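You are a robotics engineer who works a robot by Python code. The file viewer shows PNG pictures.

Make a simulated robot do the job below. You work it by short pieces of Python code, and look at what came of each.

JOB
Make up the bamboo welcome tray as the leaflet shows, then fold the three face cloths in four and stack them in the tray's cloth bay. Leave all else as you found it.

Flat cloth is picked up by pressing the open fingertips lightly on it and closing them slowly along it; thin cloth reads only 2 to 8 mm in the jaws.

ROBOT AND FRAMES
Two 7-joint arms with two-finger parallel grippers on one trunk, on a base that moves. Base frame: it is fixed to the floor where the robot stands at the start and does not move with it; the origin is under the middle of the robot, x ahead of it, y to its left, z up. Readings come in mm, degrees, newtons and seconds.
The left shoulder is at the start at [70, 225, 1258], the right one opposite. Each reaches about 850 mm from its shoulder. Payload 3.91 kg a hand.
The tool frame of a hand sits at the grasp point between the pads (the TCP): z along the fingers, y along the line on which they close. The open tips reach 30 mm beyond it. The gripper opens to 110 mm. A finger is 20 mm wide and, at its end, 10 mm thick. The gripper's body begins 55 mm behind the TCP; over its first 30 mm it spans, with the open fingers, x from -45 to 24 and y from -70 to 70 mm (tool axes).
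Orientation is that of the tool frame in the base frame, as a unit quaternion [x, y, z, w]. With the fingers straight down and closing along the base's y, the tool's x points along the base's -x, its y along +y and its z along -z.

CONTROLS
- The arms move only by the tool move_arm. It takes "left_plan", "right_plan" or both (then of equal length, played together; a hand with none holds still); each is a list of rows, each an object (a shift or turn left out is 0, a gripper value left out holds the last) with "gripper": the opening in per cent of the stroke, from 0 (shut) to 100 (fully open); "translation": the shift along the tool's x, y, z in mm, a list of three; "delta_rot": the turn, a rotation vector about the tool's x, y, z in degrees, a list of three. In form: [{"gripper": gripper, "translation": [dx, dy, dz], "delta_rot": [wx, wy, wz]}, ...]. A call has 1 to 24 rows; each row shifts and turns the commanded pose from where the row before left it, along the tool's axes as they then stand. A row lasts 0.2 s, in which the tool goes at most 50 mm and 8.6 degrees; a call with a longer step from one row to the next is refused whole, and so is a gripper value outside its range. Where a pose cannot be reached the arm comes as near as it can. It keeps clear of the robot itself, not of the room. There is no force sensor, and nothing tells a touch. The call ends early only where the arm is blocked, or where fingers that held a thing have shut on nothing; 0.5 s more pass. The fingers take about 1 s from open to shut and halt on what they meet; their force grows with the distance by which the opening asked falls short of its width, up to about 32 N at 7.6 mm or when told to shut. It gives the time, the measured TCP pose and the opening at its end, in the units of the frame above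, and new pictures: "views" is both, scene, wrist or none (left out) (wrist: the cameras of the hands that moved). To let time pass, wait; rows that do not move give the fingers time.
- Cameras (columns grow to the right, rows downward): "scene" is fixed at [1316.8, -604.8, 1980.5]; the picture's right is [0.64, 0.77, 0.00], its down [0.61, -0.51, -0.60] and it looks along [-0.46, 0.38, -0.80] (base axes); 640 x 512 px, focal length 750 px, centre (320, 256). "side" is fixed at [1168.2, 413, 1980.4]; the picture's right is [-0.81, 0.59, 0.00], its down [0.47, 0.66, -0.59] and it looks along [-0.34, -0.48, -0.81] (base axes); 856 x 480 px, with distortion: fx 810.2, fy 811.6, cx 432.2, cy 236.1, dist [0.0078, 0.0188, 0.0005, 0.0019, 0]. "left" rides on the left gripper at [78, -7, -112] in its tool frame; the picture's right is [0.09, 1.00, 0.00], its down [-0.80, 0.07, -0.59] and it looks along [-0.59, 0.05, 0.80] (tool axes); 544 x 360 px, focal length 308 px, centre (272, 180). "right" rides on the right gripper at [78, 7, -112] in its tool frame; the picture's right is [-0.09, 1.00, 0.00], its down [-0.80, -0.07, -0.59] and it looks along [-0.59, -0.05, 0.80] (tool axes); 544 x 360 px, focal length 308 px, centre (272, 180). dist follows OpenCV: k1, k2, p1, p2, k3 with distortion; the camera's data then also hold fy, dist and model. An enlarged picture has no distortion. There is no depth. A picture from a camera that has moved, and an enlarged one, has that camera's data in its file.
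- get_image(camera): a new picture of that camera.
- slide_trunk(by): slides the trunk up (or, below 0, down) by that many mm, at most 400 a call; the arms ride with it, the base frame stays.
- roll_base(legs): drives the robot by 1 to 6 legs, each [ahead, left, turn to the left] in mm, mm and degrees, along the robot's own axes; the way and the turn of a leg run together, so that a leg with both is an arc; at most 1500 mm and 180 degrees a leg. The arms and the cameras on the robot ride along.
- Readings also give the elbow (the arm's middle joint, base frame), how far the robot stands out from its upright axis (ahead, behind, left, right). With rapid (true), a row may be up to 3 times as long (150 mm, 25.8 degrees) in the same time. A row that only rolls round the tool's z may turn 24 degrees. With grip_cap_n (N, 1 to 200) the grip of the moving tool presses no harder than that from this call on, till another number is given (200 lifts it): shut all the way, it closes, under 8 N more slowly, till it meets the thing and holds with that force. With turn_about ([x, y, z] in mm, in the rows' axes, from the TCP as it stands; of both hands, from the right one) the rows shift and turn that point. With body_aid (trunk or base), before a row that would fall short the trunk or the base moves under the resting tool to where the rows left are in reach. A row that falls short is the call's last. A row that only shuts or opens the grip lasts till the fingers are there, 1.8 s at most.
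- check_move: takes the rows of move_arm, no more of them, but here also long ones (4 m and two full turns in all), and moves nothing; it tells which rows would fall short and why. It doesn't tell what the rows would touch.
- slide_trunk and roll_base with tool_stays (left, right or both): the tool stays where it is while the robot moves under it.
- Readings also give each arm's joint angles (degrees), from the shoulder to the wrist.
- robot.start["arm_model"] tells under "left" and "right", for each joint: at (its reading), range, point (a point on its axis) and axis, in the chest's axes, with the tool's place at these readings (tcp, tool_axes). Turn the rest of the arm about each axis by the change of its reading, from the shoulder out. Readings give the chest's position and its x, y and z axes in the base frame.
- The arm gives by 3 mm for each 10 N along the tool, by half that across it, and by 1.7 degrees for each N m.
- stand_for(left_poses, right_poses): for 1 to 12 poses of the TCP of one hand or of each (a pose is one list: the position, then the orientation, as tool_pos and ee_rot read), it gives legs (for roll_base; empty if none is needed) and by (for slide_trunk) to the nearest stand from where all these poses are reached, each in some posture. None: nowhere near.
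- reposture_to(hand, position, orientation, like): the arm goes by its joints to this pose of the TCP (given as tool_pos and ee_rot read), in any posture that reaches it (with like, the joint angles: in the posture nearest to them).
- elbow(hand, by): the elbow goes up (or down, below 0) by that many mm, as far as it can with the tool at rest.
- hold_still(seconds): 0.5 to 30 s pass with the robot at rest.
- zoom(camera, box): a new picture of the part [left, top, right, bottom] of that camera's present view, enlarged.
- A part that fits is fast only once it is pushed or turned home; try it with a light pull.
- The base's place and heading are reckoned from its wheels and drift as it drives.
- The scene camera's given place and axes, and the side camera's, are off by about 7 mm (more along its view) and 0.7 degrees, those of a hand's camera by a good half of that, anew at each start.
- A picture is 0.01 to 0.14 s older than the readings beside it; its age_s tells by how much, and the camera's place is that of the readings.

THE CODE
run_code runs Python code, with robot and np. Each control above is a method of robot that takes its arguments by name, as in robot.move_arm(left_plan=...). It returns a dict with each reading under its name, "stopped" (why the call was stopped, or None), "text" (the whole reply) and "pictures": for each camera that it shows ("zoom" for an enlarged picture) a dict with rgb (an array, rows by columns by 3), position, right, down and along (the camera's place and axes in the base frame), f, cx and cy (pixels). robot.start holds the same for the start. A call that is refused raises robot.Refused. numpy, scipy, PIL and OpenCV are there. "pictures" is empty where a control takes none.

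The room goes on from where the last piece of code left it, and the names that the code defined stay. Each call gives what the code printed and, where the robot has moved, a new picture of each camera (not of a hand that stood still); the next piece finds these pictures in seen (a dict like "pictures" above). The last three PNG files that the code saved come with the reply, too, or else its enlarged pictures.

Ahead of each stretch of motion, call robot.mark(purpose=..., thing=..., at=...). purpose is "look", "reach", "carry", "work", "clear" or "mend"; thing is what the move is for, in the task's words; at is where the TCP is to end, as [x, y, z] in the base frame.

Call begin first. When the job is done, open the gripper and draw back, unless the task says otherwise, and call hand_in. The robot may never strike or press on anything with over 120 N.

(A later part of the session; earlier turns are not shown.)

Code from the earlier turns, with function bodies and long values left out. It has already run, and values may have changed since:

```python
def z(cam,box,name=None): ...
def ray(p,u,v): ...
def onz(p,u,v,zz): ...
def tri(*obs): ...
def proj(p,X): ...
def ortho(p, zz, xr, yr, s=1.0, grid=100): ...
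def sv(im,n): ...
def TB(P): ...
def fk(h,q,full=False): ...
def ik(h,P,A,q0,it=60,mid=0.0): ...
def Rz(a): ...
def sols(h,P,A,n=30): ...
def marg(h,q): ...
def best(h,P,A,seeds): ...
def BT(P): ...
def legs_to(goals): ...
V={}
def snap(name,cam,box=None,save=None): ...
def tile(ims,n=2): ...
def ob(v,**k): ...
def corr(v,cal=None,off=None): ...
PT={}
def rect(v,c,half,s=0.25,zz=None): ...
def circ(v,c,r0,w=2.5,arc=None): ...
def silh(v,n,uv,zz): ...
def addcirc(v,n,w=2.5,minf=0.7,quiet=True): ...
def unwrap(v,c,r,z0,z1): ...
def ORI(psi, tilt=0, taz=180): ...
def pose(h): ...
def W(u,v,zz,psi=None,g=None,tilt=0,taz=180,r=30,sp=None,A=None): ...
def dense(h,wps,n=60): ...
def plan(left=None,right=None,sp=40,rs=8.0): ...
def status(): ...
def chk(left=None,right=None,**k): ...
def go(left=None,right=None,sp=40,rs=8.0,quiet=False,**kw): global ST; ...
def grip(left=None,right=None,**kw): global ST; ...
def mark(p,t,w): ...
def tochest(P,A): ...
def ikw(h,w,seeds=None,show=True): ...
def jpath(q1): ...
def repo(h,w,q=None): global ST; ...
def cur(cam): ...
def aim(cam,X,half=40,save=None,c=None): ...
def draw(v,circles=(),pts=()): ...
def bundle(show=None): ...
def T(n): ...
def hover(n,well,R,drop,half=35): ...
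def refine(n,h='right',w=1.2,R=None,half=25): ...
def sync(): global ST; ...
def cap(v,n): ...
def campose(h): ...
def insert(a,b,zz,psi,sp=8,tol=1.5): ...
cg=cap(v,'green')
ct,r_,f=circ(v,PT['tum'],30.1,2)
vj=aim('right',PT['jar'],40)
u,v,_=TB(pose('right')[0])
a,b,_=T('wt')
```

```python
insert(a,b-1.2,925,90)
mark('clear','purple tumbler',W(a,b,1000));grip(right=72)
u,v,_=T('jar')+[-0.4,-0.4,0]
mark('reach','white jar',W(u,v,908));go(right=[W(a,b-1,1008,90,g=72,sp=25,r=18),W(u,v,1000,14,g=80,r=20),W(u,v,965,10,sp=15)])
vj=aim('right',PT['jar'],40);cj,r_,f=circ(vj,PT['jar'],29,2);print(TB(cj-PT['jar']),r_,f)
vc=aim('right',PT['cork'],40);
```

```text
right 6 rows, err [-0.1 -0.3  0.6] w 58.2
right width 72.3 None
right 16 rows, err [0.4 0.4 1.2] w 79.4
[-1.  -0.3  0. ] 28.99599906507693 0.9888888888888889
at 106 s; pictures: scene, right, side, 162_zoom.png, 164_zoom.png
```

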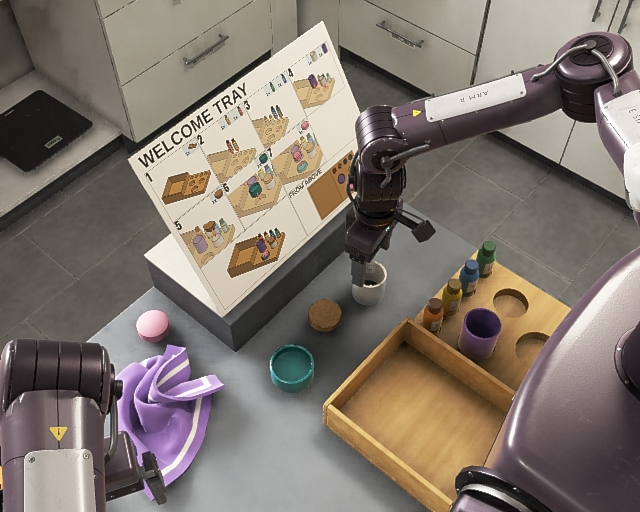

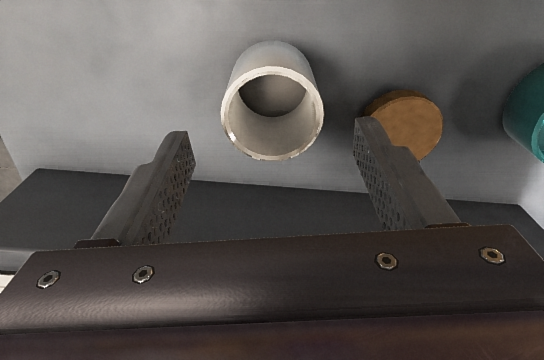

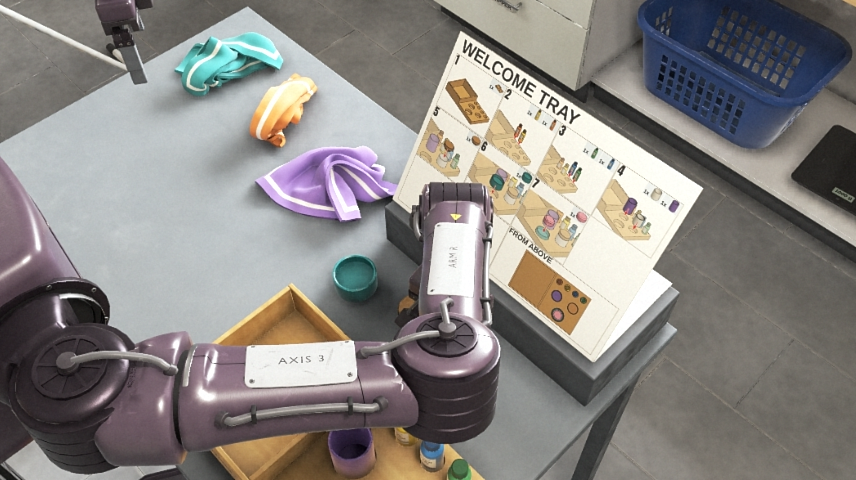

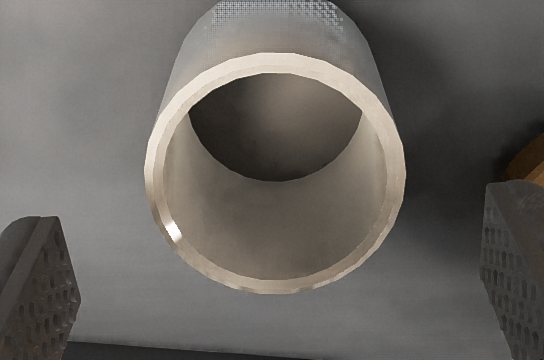

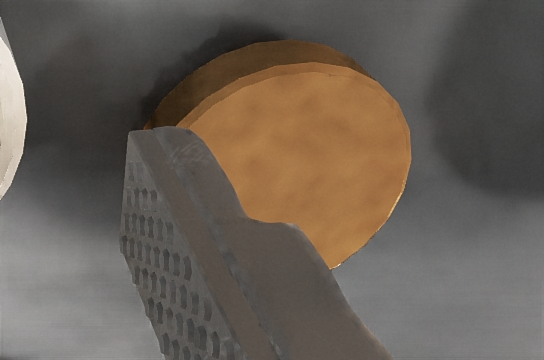

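```python
u,v,_=TB(cj)+[0.3,0,0];go(right=[W(u,v,908,10,g=80)],sp=20)
grip(right=0,grip_cap_n=14)
u,v,_=TB(pose('right')[0]);a,b,_=T('wj')
mark('carry','white jar',W(a,b,918))
go(right=[W(u+4,v,1026,10,r=40),W(a,b,1030,10,r=15),W(a-0.5,b-0.4,968,10,sp=25,r=0),W(a-0.5,b-0.4,947,10,sp=10)])
vh,vs,B=hover('jar','wj',29,58,50)
```

```text
right 4 rows, err [-0.   0.1 -0.7] w 79.4
right width 57.8 None
right 15 rows, err [ 0.1 -0.1  0.1] w 57.8
tcp - well [-0.4 -0.5 66.9] bottom z 889.1001159143393
at 113 s; pictures: scene, right, side, a.png
```

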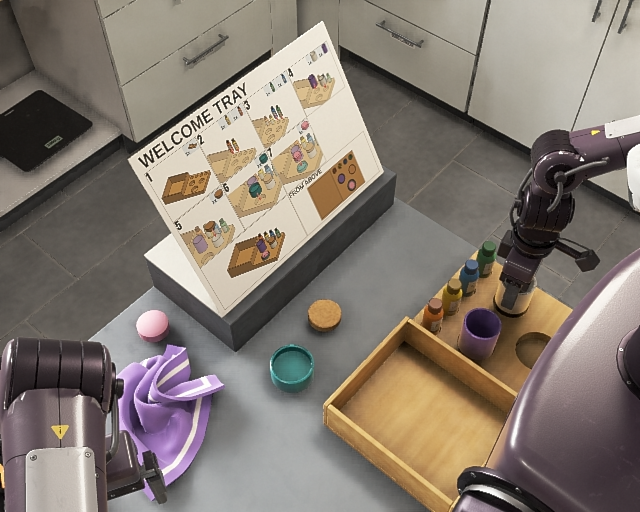

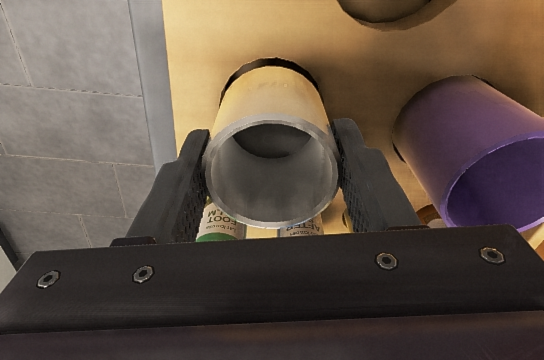

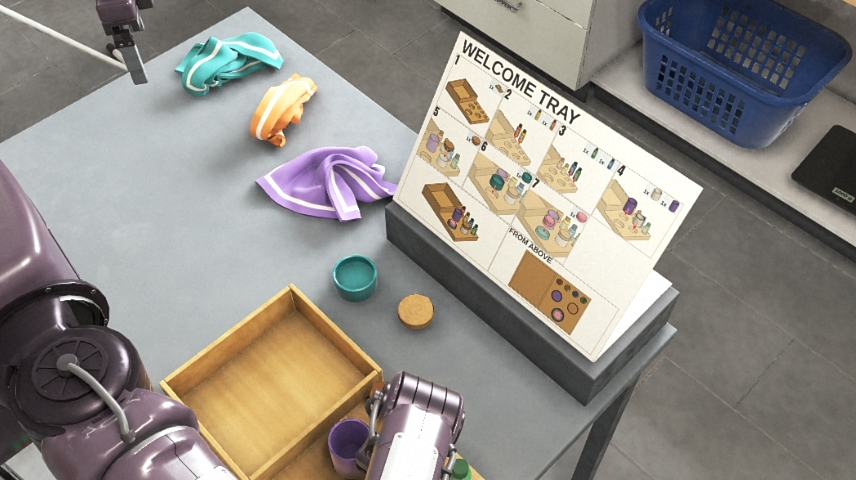

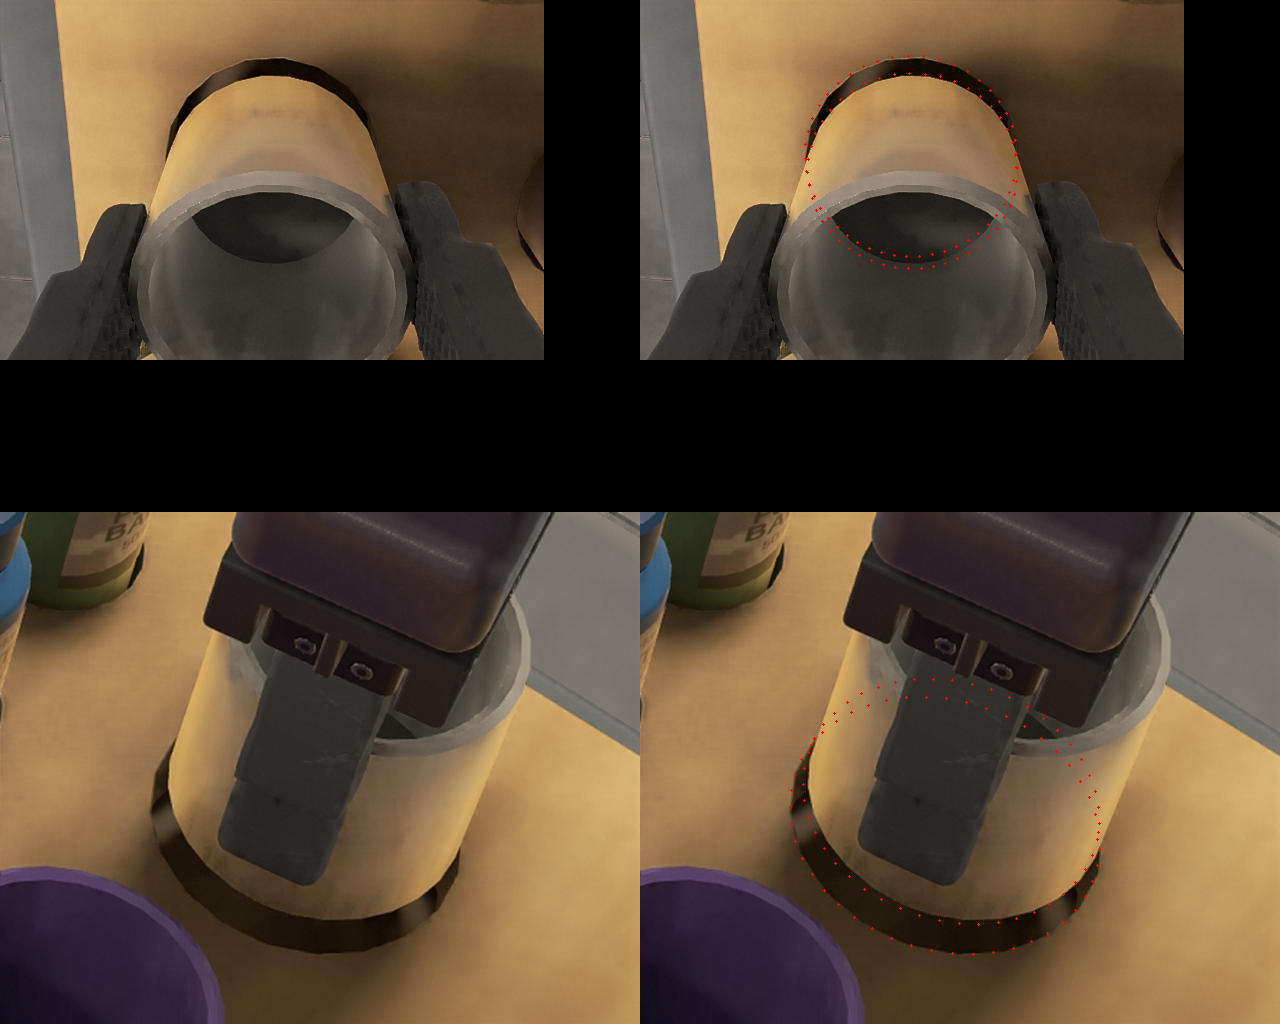

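```python
P,A=pose('right');im1=draw(vs,pts=[P+A@[x,s*(28.9+d),30] for x in(-10,10) for s in (-1,1) for d in (0,10)])
go(right=[W(a-0.6,b-0.3,917.5,10)],sp=7);assert abs(pose('right')[0][2]-917.5)<1.5
mark('clear','white jar',W(a,b,1000));grip(right=78)
vj=aim('right',PT['wj']+[0,0,38],45);JM,r_,f=circ(vj,PT['wj']+[0,0,38.3],29,2);print('mouth',TB(JM),TB(JM-PT['wj']),r_,f, circ(vj,JM,25,2))
im2=draw(vj,[(JM,r_)])
u,v,_=T('cork')+[-0.5,-0.3,0]
mark('reach','cork lid',W(u,v,892));go(right=[W(a,b,1012,10,g=78,sp=25,r=25),W(u+50,v+50,1000,10,g=80,r=60),W(u,v,950,10,r=15),W(u,v,930,10,sp=12)])
vc=aim('right',PT['cork'],40);cc,r_,f=circ(vc,PT['cork'],28.9,2);print(TB(cc-PT['cork']),r_,f)
sv(tile([im1,im2,draw(vc,[(cc,r_),(cc-[0,0,11],r_)])]),'a')
```

```text
right 6 rows, err [-0.3 -0.1  0.4] w 57.8
right width 77.8 None
mouth [1008.8  -63.7  918.5] [-1.1 -0.4 38.3] 28.92043739210607 0.9666666666666667 (array([1006.8,   89.6,  918.5]), np.float64(24.856801103033447), 0.9666666666666667)
right 15 rows, err [-0.6  0.9  1. ] w 80.8
[-1.1 -0.4  0. ] 28.95752590966186 0.9666666666666667
at 120 s; pictures: scene, right, side, a.png
```

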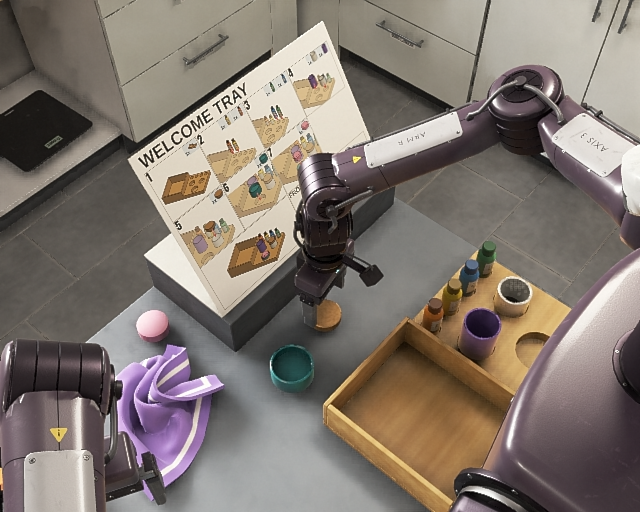

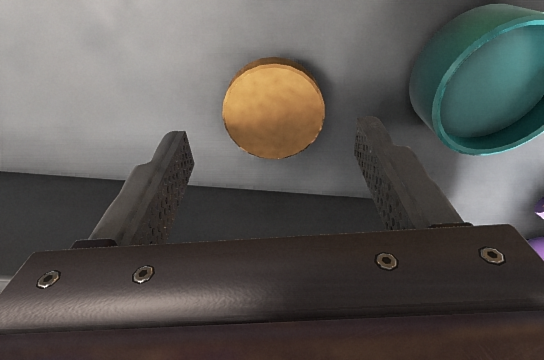

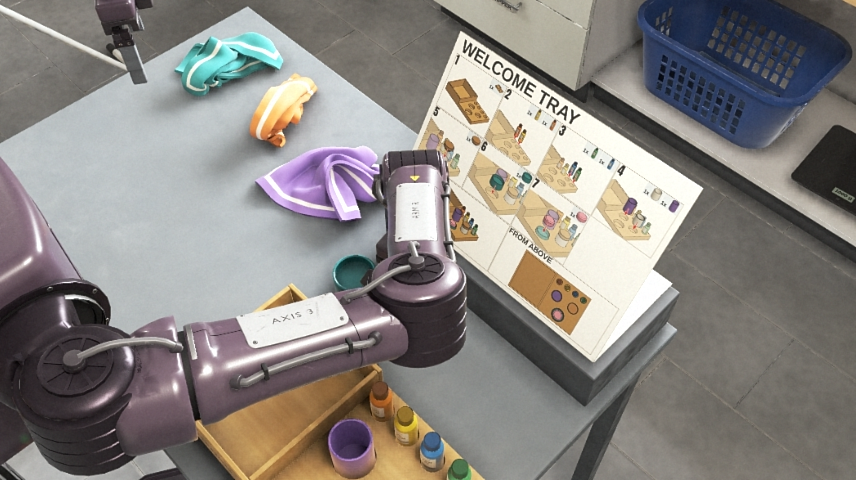

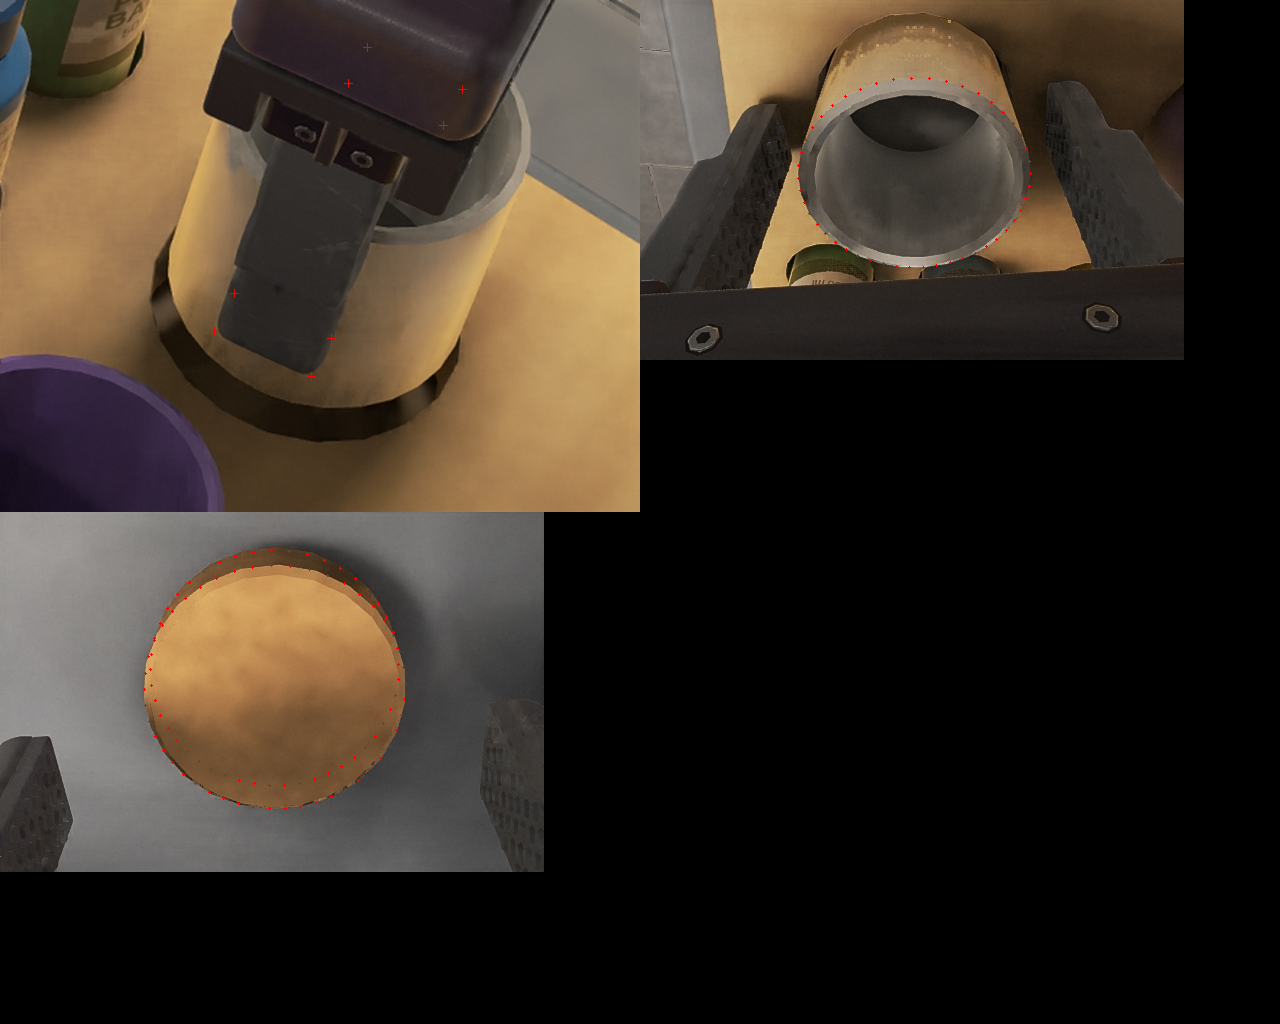

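```python
u,v,_=TB(cc);go(right=[W(u,v,891,10,g=80)],sp=15)
grip(right=0,grip_cap_n=28)
u,v,_=TB(pose('right')[0]);a,b,_=TB(JM)
print('tcp - cork',TB(pose('right')[0]-cc))
mark('carry','cork lid',W(a,b,951))
go(right=[W(u+4,v+3,1010,10,r=40),W(a,b,1014,10,r=15),W(a,b,985,10,sp=20,r=0),W(a,b,968,10,sp=8)])
P,A=pose('right');B=P+A@[0,0,19.4];v=aim('right',B,45);c2,r_,f=circ(v,B,28.9,2);print('cork - mouth',TB(c2-JM),r_,f,'tcp - mouth',TB(P-JM))
vs=aim('scene',B-[0,0,20],50)
sv(tile([draw(v,[(c2,r_),(JM,29)]),draw(vs,[(JM,29)])]),'a')
```

```text
right 4 rows, err [-0.3  0.1  0.1] w 80.8
right width 56.2 None
tcp - cork [ 0.5  0.1 19.4]
right 15 rows, err [-0.8 -0.4  0.4] w 56.2
cork - mouth [-1.4 -0.5 30.5] 28.97780671050254 0.7888888888888889 tcp - mouth [-0.8 -0.4 49.9]
at 127 s; pictures: scene, right, side, a.png
```

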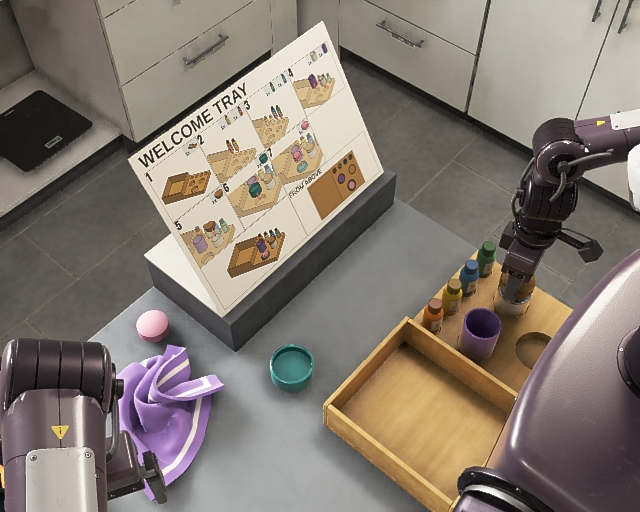

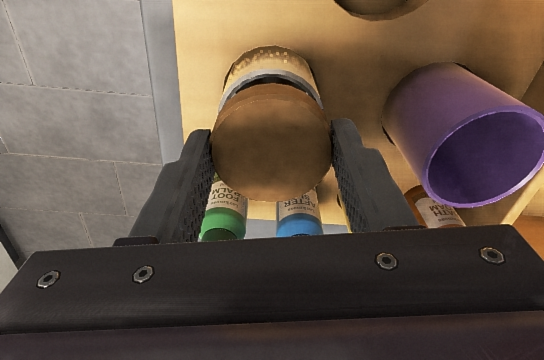

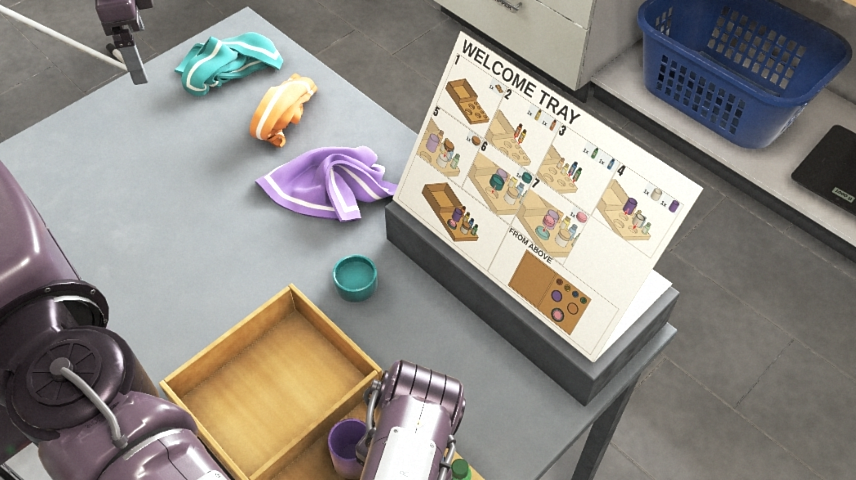

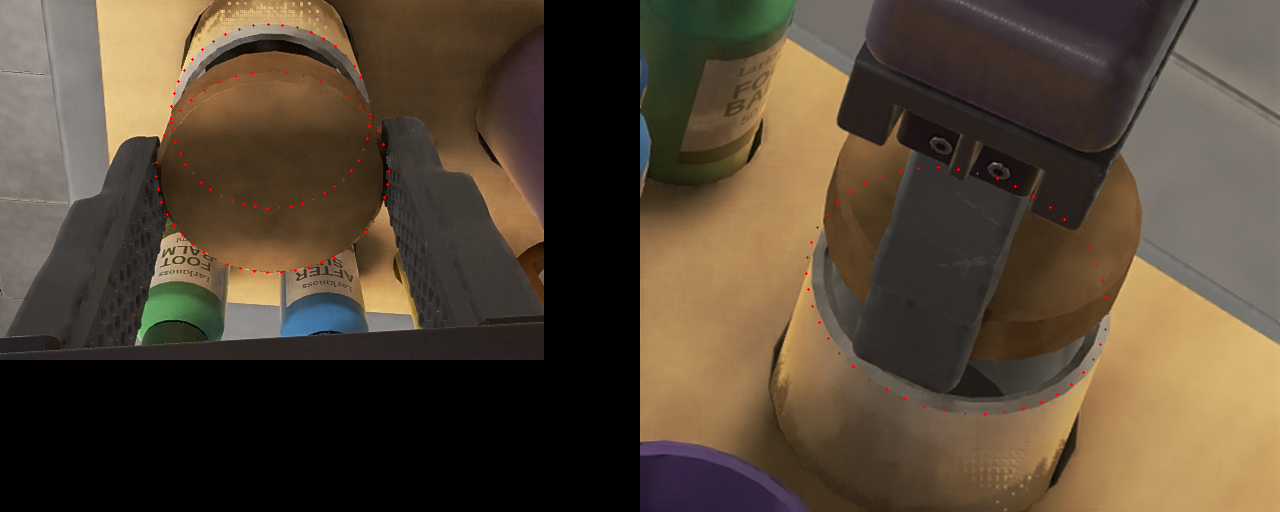

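```python
mark('work','cork lid',W(a,b,950))
go(right=[W(a+0.6,b+0.1,965,10,r=0,sp=2),W(a+0.6,b+0.1,948.5,10)],sp=4)
P,A=pose('right');print(TB(P));B=P+A@[0,0,19.4];v=aim('right',B,45);c2,r_,f=circ(v,B,28.9,2);print('cork - mouth',TB(c2-JM),r_,f)
vs=aim('scene',B-[0,0,20],50)
sv(tile([draw(v,[(c2,r_)]),V[vs]['p']['rgb']]),'a')
```

```text
right 7 rows, err [ 0.  -0.6  5.5] w 56.2
[1009.4  -64.2  954. ]
cork - mouth [-0.2 -0.4 16.1] 28.89607239961178 0.8555555555555555
at 129 s; pictures: scene, right, side, a.png
```

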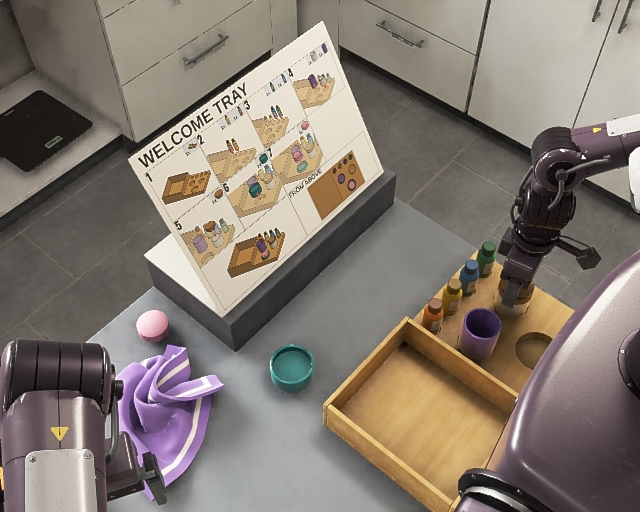

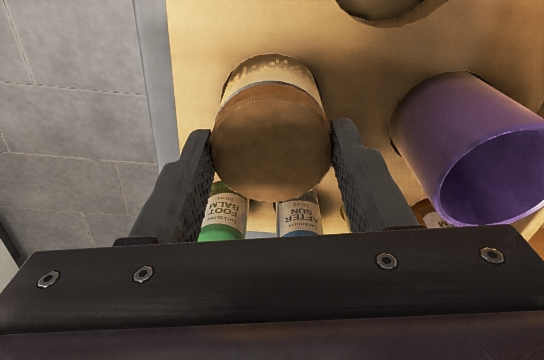

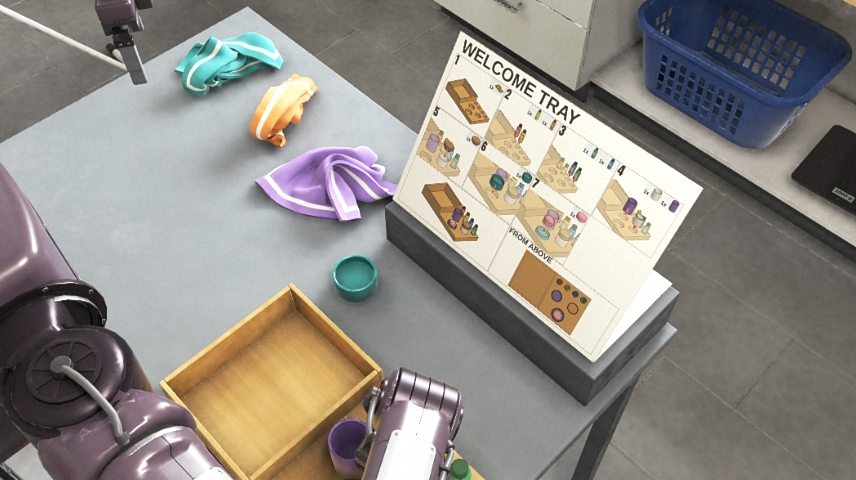

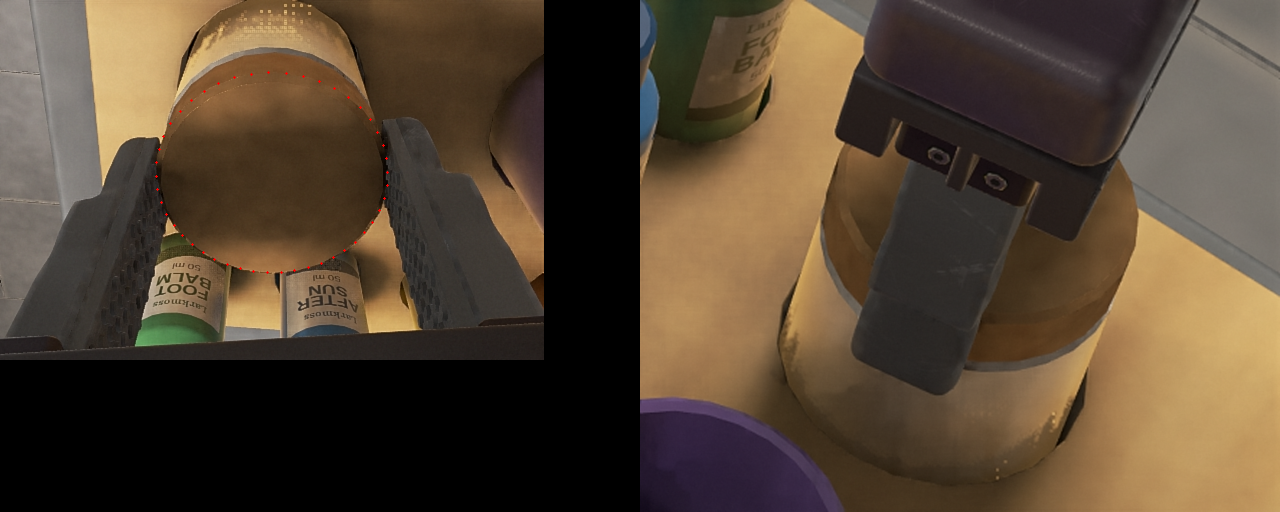

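```python
u,v,z0=TB(pose('right')[0])
go(right=[W(u,v+0.2,z0-11,10)],sp=3)
P,A=pose('right');print(TB(P));B=P+A@[0,0,19.4];v=aim('right',B,45);c2,r_,f=circ(v,B,28.9,2);print('cork - mouth',TB(c2-JM),r_,f)
vs=aim('scene',B-[0,0,20],50)
sv(tile([draw(v,[(c2,r_)]),V[vs]['p']['rgb']]),'a')
```

```text
right 5 rows, err [-0.2 -0.4  6.9] w 56.3
[1009.2  -64.4  949.9]
cork - mouth [-1.6 -0.9 12. ] 29.407903897632348 0.8888888888888888
at 130 s; pictures: scene, right, side, a.png
```

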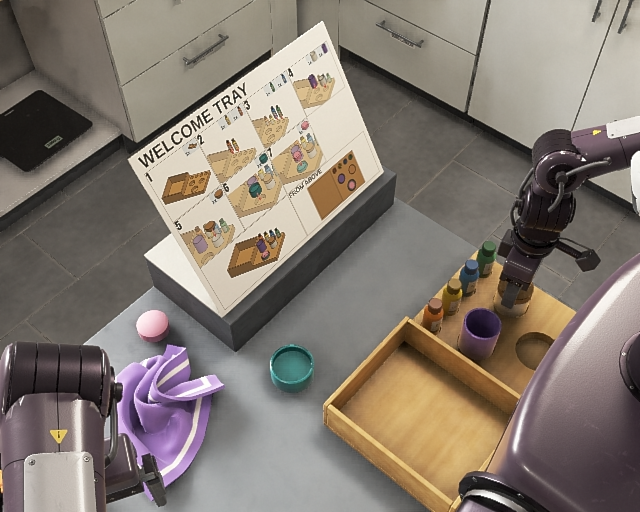

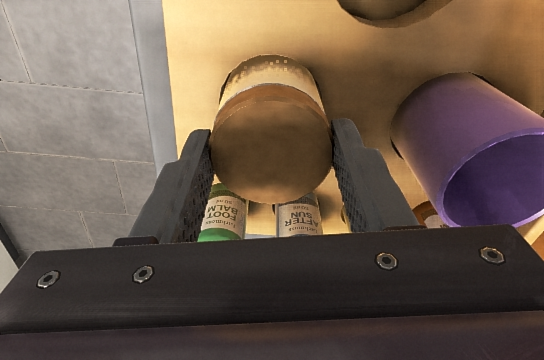

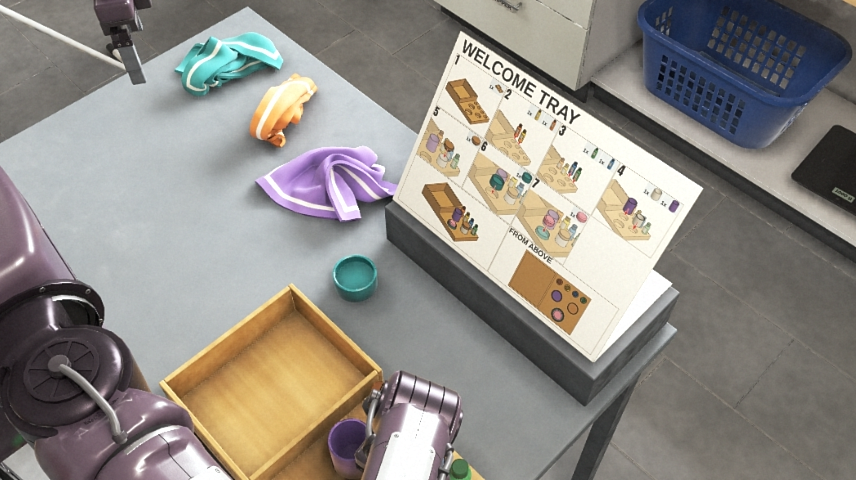

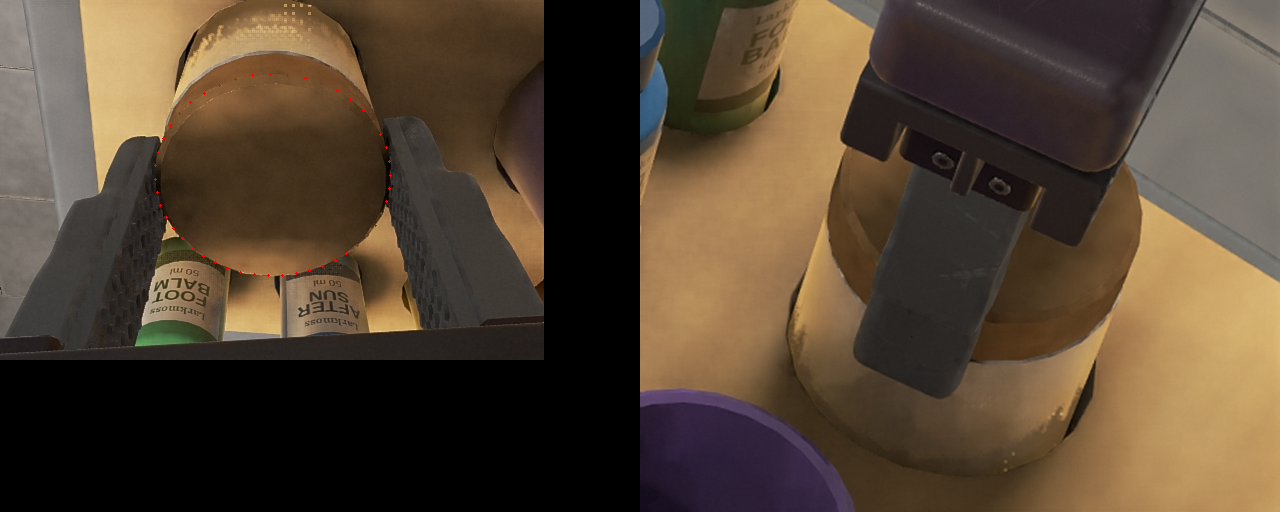

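```python
u,v,z0=TB(pose('right')[0])
go(right=[W(u,v,z0+8,10)],sp=3)
P,A=pose('right');print(TB(P));B=P+A@[0,0,17.4];v=aim('right',B,45);c2,r_,f=circ(v,B,28.9,2);print('cork - mouth',TB(c2-JM),r_,f)
snap('tmp','scene',None)
vs2=aim('scene',JM-[0,0,8],50)
sv(tile([draw(v,[(c2,r_)]),V[vs2]['p']['rgb']]),'a')
```

```text
right 4 rows, err [-0.2  0.1 -7.9] w 56.3
[1009.   -64.3  950. ]
cork - mouth [-0.3 -0.3 14.1] 28.920944237734783 0.9
at 131 s; pictures: scene, side, a.png
```

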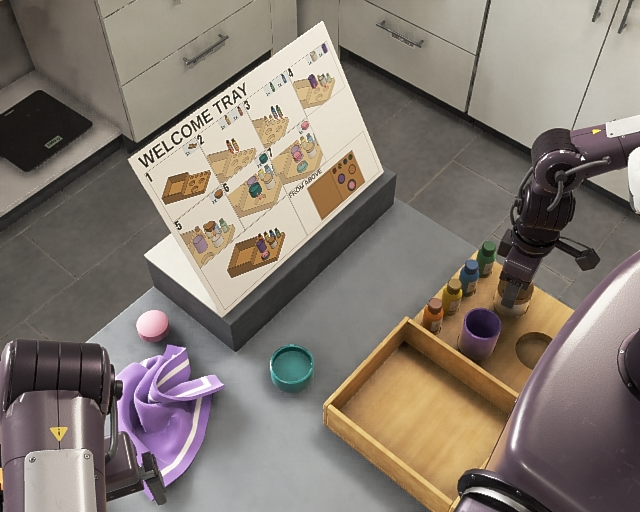

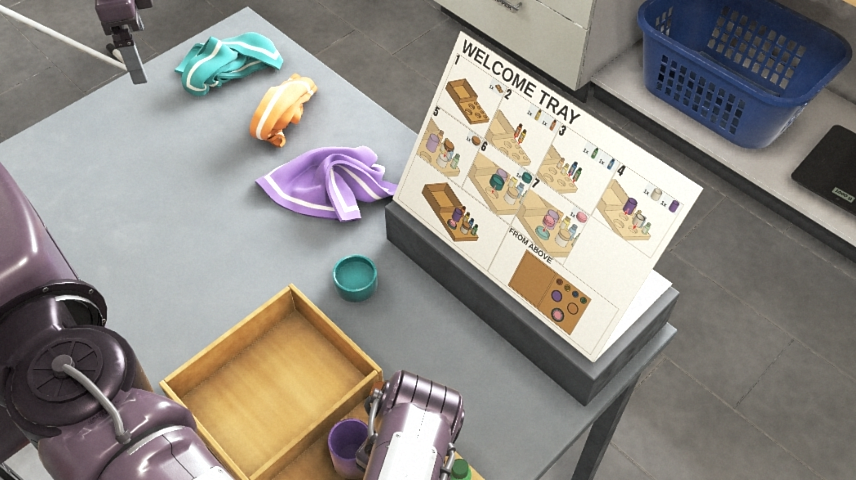

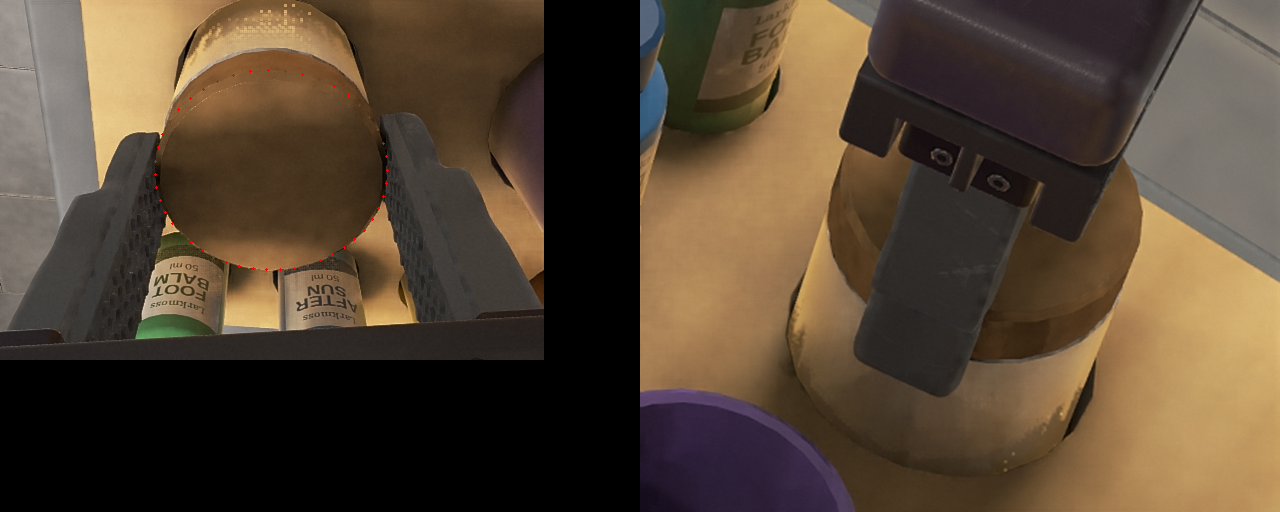

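```python
u,v,z0=TB(pose('right')[0])
go(right=[W(u,v,z0+11,10)],sp=3)
P,A=pose('right');print(TB(P));B=P+A@[0,0,17.4];v=aim('right',B,45);c2,r_,f=circ(v,B,28.9,2);print('cork - mouth',TB(c2-JM),r_,f)
vs2=aim('scene',JM-[0,0,8],50)
sv(tile([draw(v,[(c2,r_)]),V[vs2]['p']['rgb']]),'a')
```

```text
right 5 rows, err [ 1.2  0.3 -5.2] w 56.3
[1010.2  -63.9  955.8]
cork - mouth [ 0.9 -0.4 19.9] 28.986369809103703 0.8444444444444444
at 132 s; pictures: scene, right, side, a.png
```

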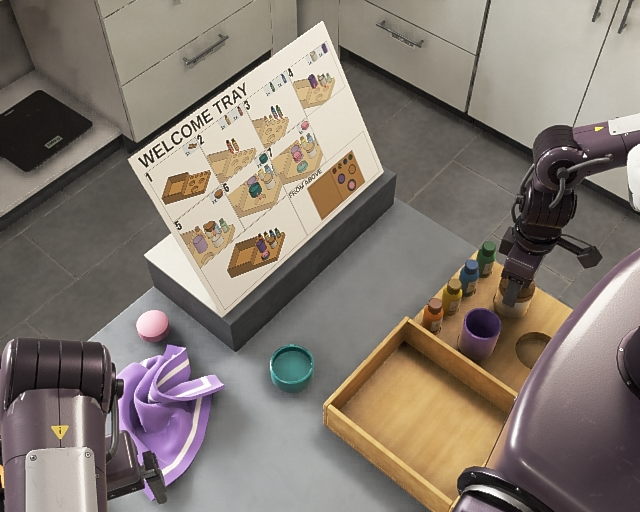

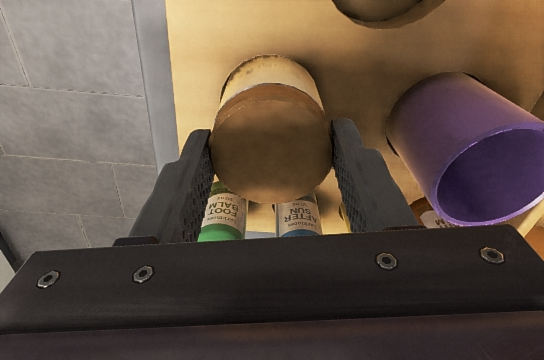

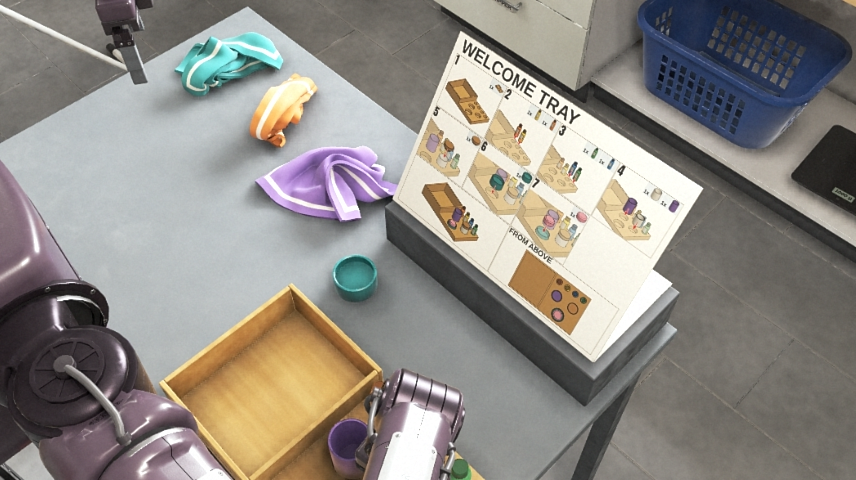

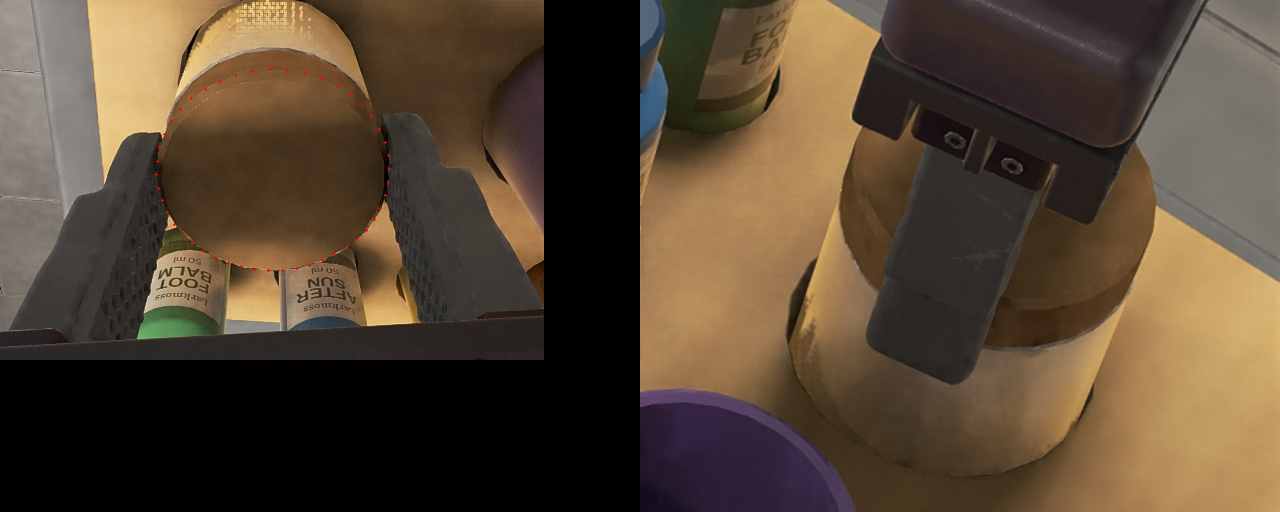

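```python
u,v,z0=TB(pose('right')[0])
go(right=[W(u-0.6,v,z0-6,10)],sp=3)
mark('clear','cork lid',W(u,v,1010));grip(right=80)
a,b,_=T('wd')
for w in (W(a,b,913,40),W(a,b,970,40),W(a,b,990,40),W(a-30,b,1010,40),W(a-60,b,1015,40),W(934,-150,1020,40),W(805,-400,903,40)): ikw('right',w)
du,dv,_=T('dish')
mark('reach','teal dish',W(du,dv,903));go(right=[W(u,v,1012,10,g=82,sp=25,r=20),W(du+60,dv+100,1005,32,g=94,r=60),W(du,dv,965,40,r=15),W(du,dv,945,40,sp=12)])
vd=aim('right',PT['dish'],48);cd,r_,f=circ(vd,PT['dish'],36,2);print(TB(cd-PT['dish']),r_,f)
```

```text
right 3 rows, err [-0.8  0.4  0.5] w 56.3
right width 80.3 None
right [1095.7 -115.2  913. ] (array([ 45.,  88., -96., 132., -49., -32.,  81.]), 12)
right [1095.7 -115.2  970. ] (array([  70.,   95., -109.,  140.,  -62.,  -27.,   88.]), 4)
right [1095.7 -115.2  990. ] (array([  74.,   97., -108.,  143.,  -67.,  -25.,   90.]), 1)
right [1065.7 -115.2 1010. ] (array([  82.,   94., -107.,  142.,  -74.,  -19.,   95.]), 2)
right [1035.7 -115.2 1015. ] (array([ 74.,  89., -95., 138., -76., -15.,  97.]), 6)
right [ 934. -150. 1020.] (array([  94.,   67., -110.,  121.,  -75.,   -7.,  103.]), 9)
right [ 805. -400.  903.] (array([  74.,    8., -103.,   64.,  -69.,   -8.,  106.]), 15)
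right 15 rows, err [-0.8  1.4  1.6] w 94.2
[-0.9  0.1  0. ] 35.30333267558126 0.7222222222222222
at 138 s; pictures: scene, right, side, 219_zoom.png
```

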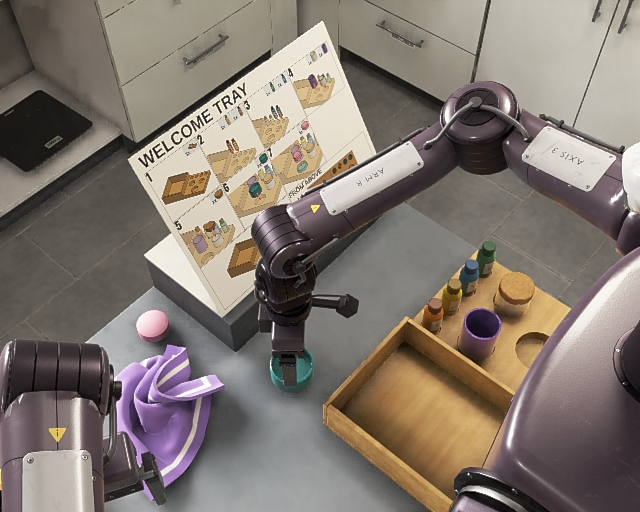

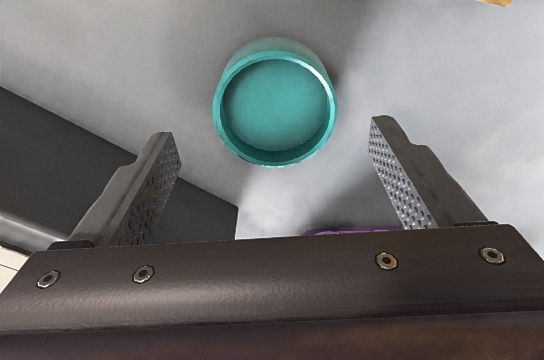

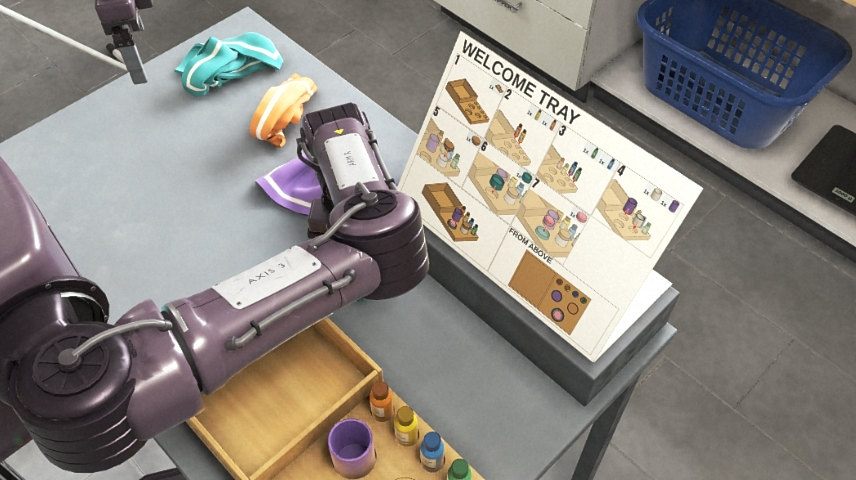

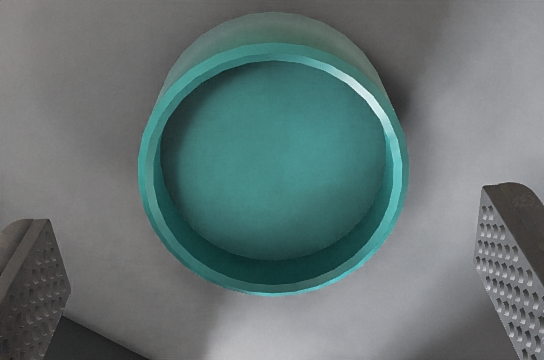

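```python
u,v,_=TB(cd)+[0.2,0.1,0];go(right=[W(u,v,903,40,g=92)],sp=15)
grip(right=0,grip_cap_n=16)
u,v,_=TB(pose('right')[0]);a,b,_=T('wd')
path=[W(u+2,v+3,1020,40,r=50),W(960,-130,1022,40,r=50),W(1060,b,1010,40,r=20),W(a,b,968,40,r=12,sp=25),W(a-0.4,b-0.5,942,40,sp=10)]
r=chk(right=path)
```

```text
right 4 rows, err [-0.3 -0.2 -0.2] w 91.4
right width 70.2 None
19 rows: every row is in reach
at 140 s; pictures: scene, right, side
```

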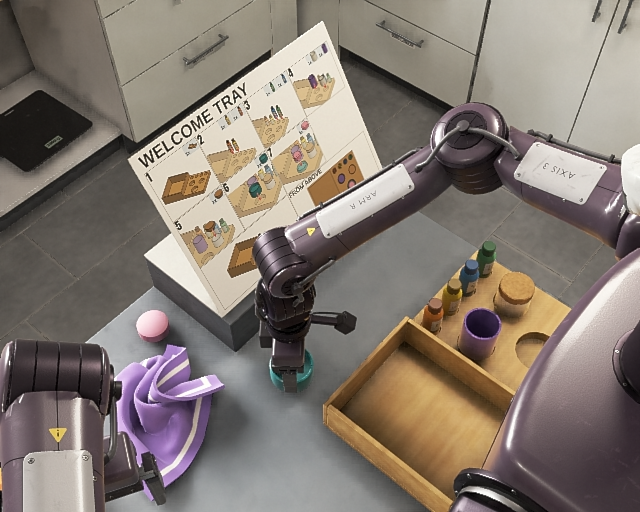

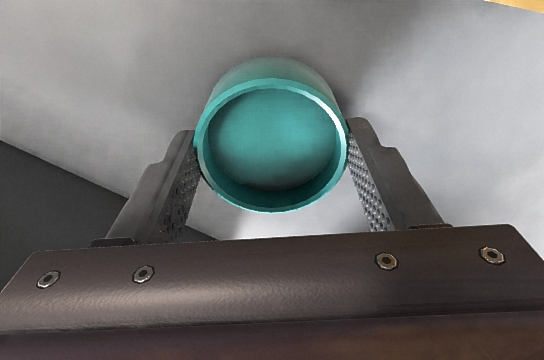

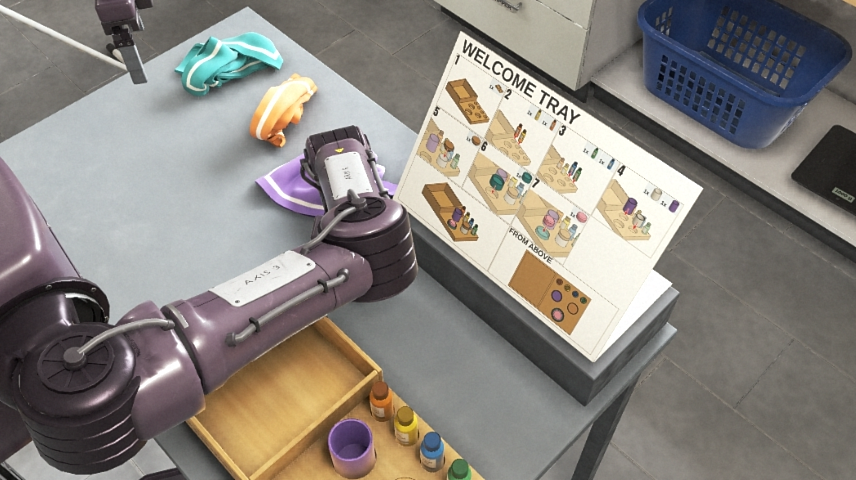

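```python
mark('carry','teal dish',W(a,b,913));go(right=path)
vh,vs,B=hover('dish','wd',36,53,55);status()
```

```text
right 19 rows, err [-1.2  1.  -1.3] w 70.1
tcp - well [-1.6  0.5 60.5] bottom z 887.7005298251577
left [ 882.  -770.8 1191.6] psi 330.1 tilt 0.3 w 110.1 [ 148.   63. -142.  113.  -83.   22.  100.] elb [1139. -910. 1475.]
right [1094.1 -114.7  940.7] psi 40.3 tilt 0.3 w 70.1 [  88.   93. -133.  136.  -56.  -31.   83.] elb [1237.  101. 1345.]
t 145.1 stopped None
at 145 s; pictures: scene, right, side, a.png
```

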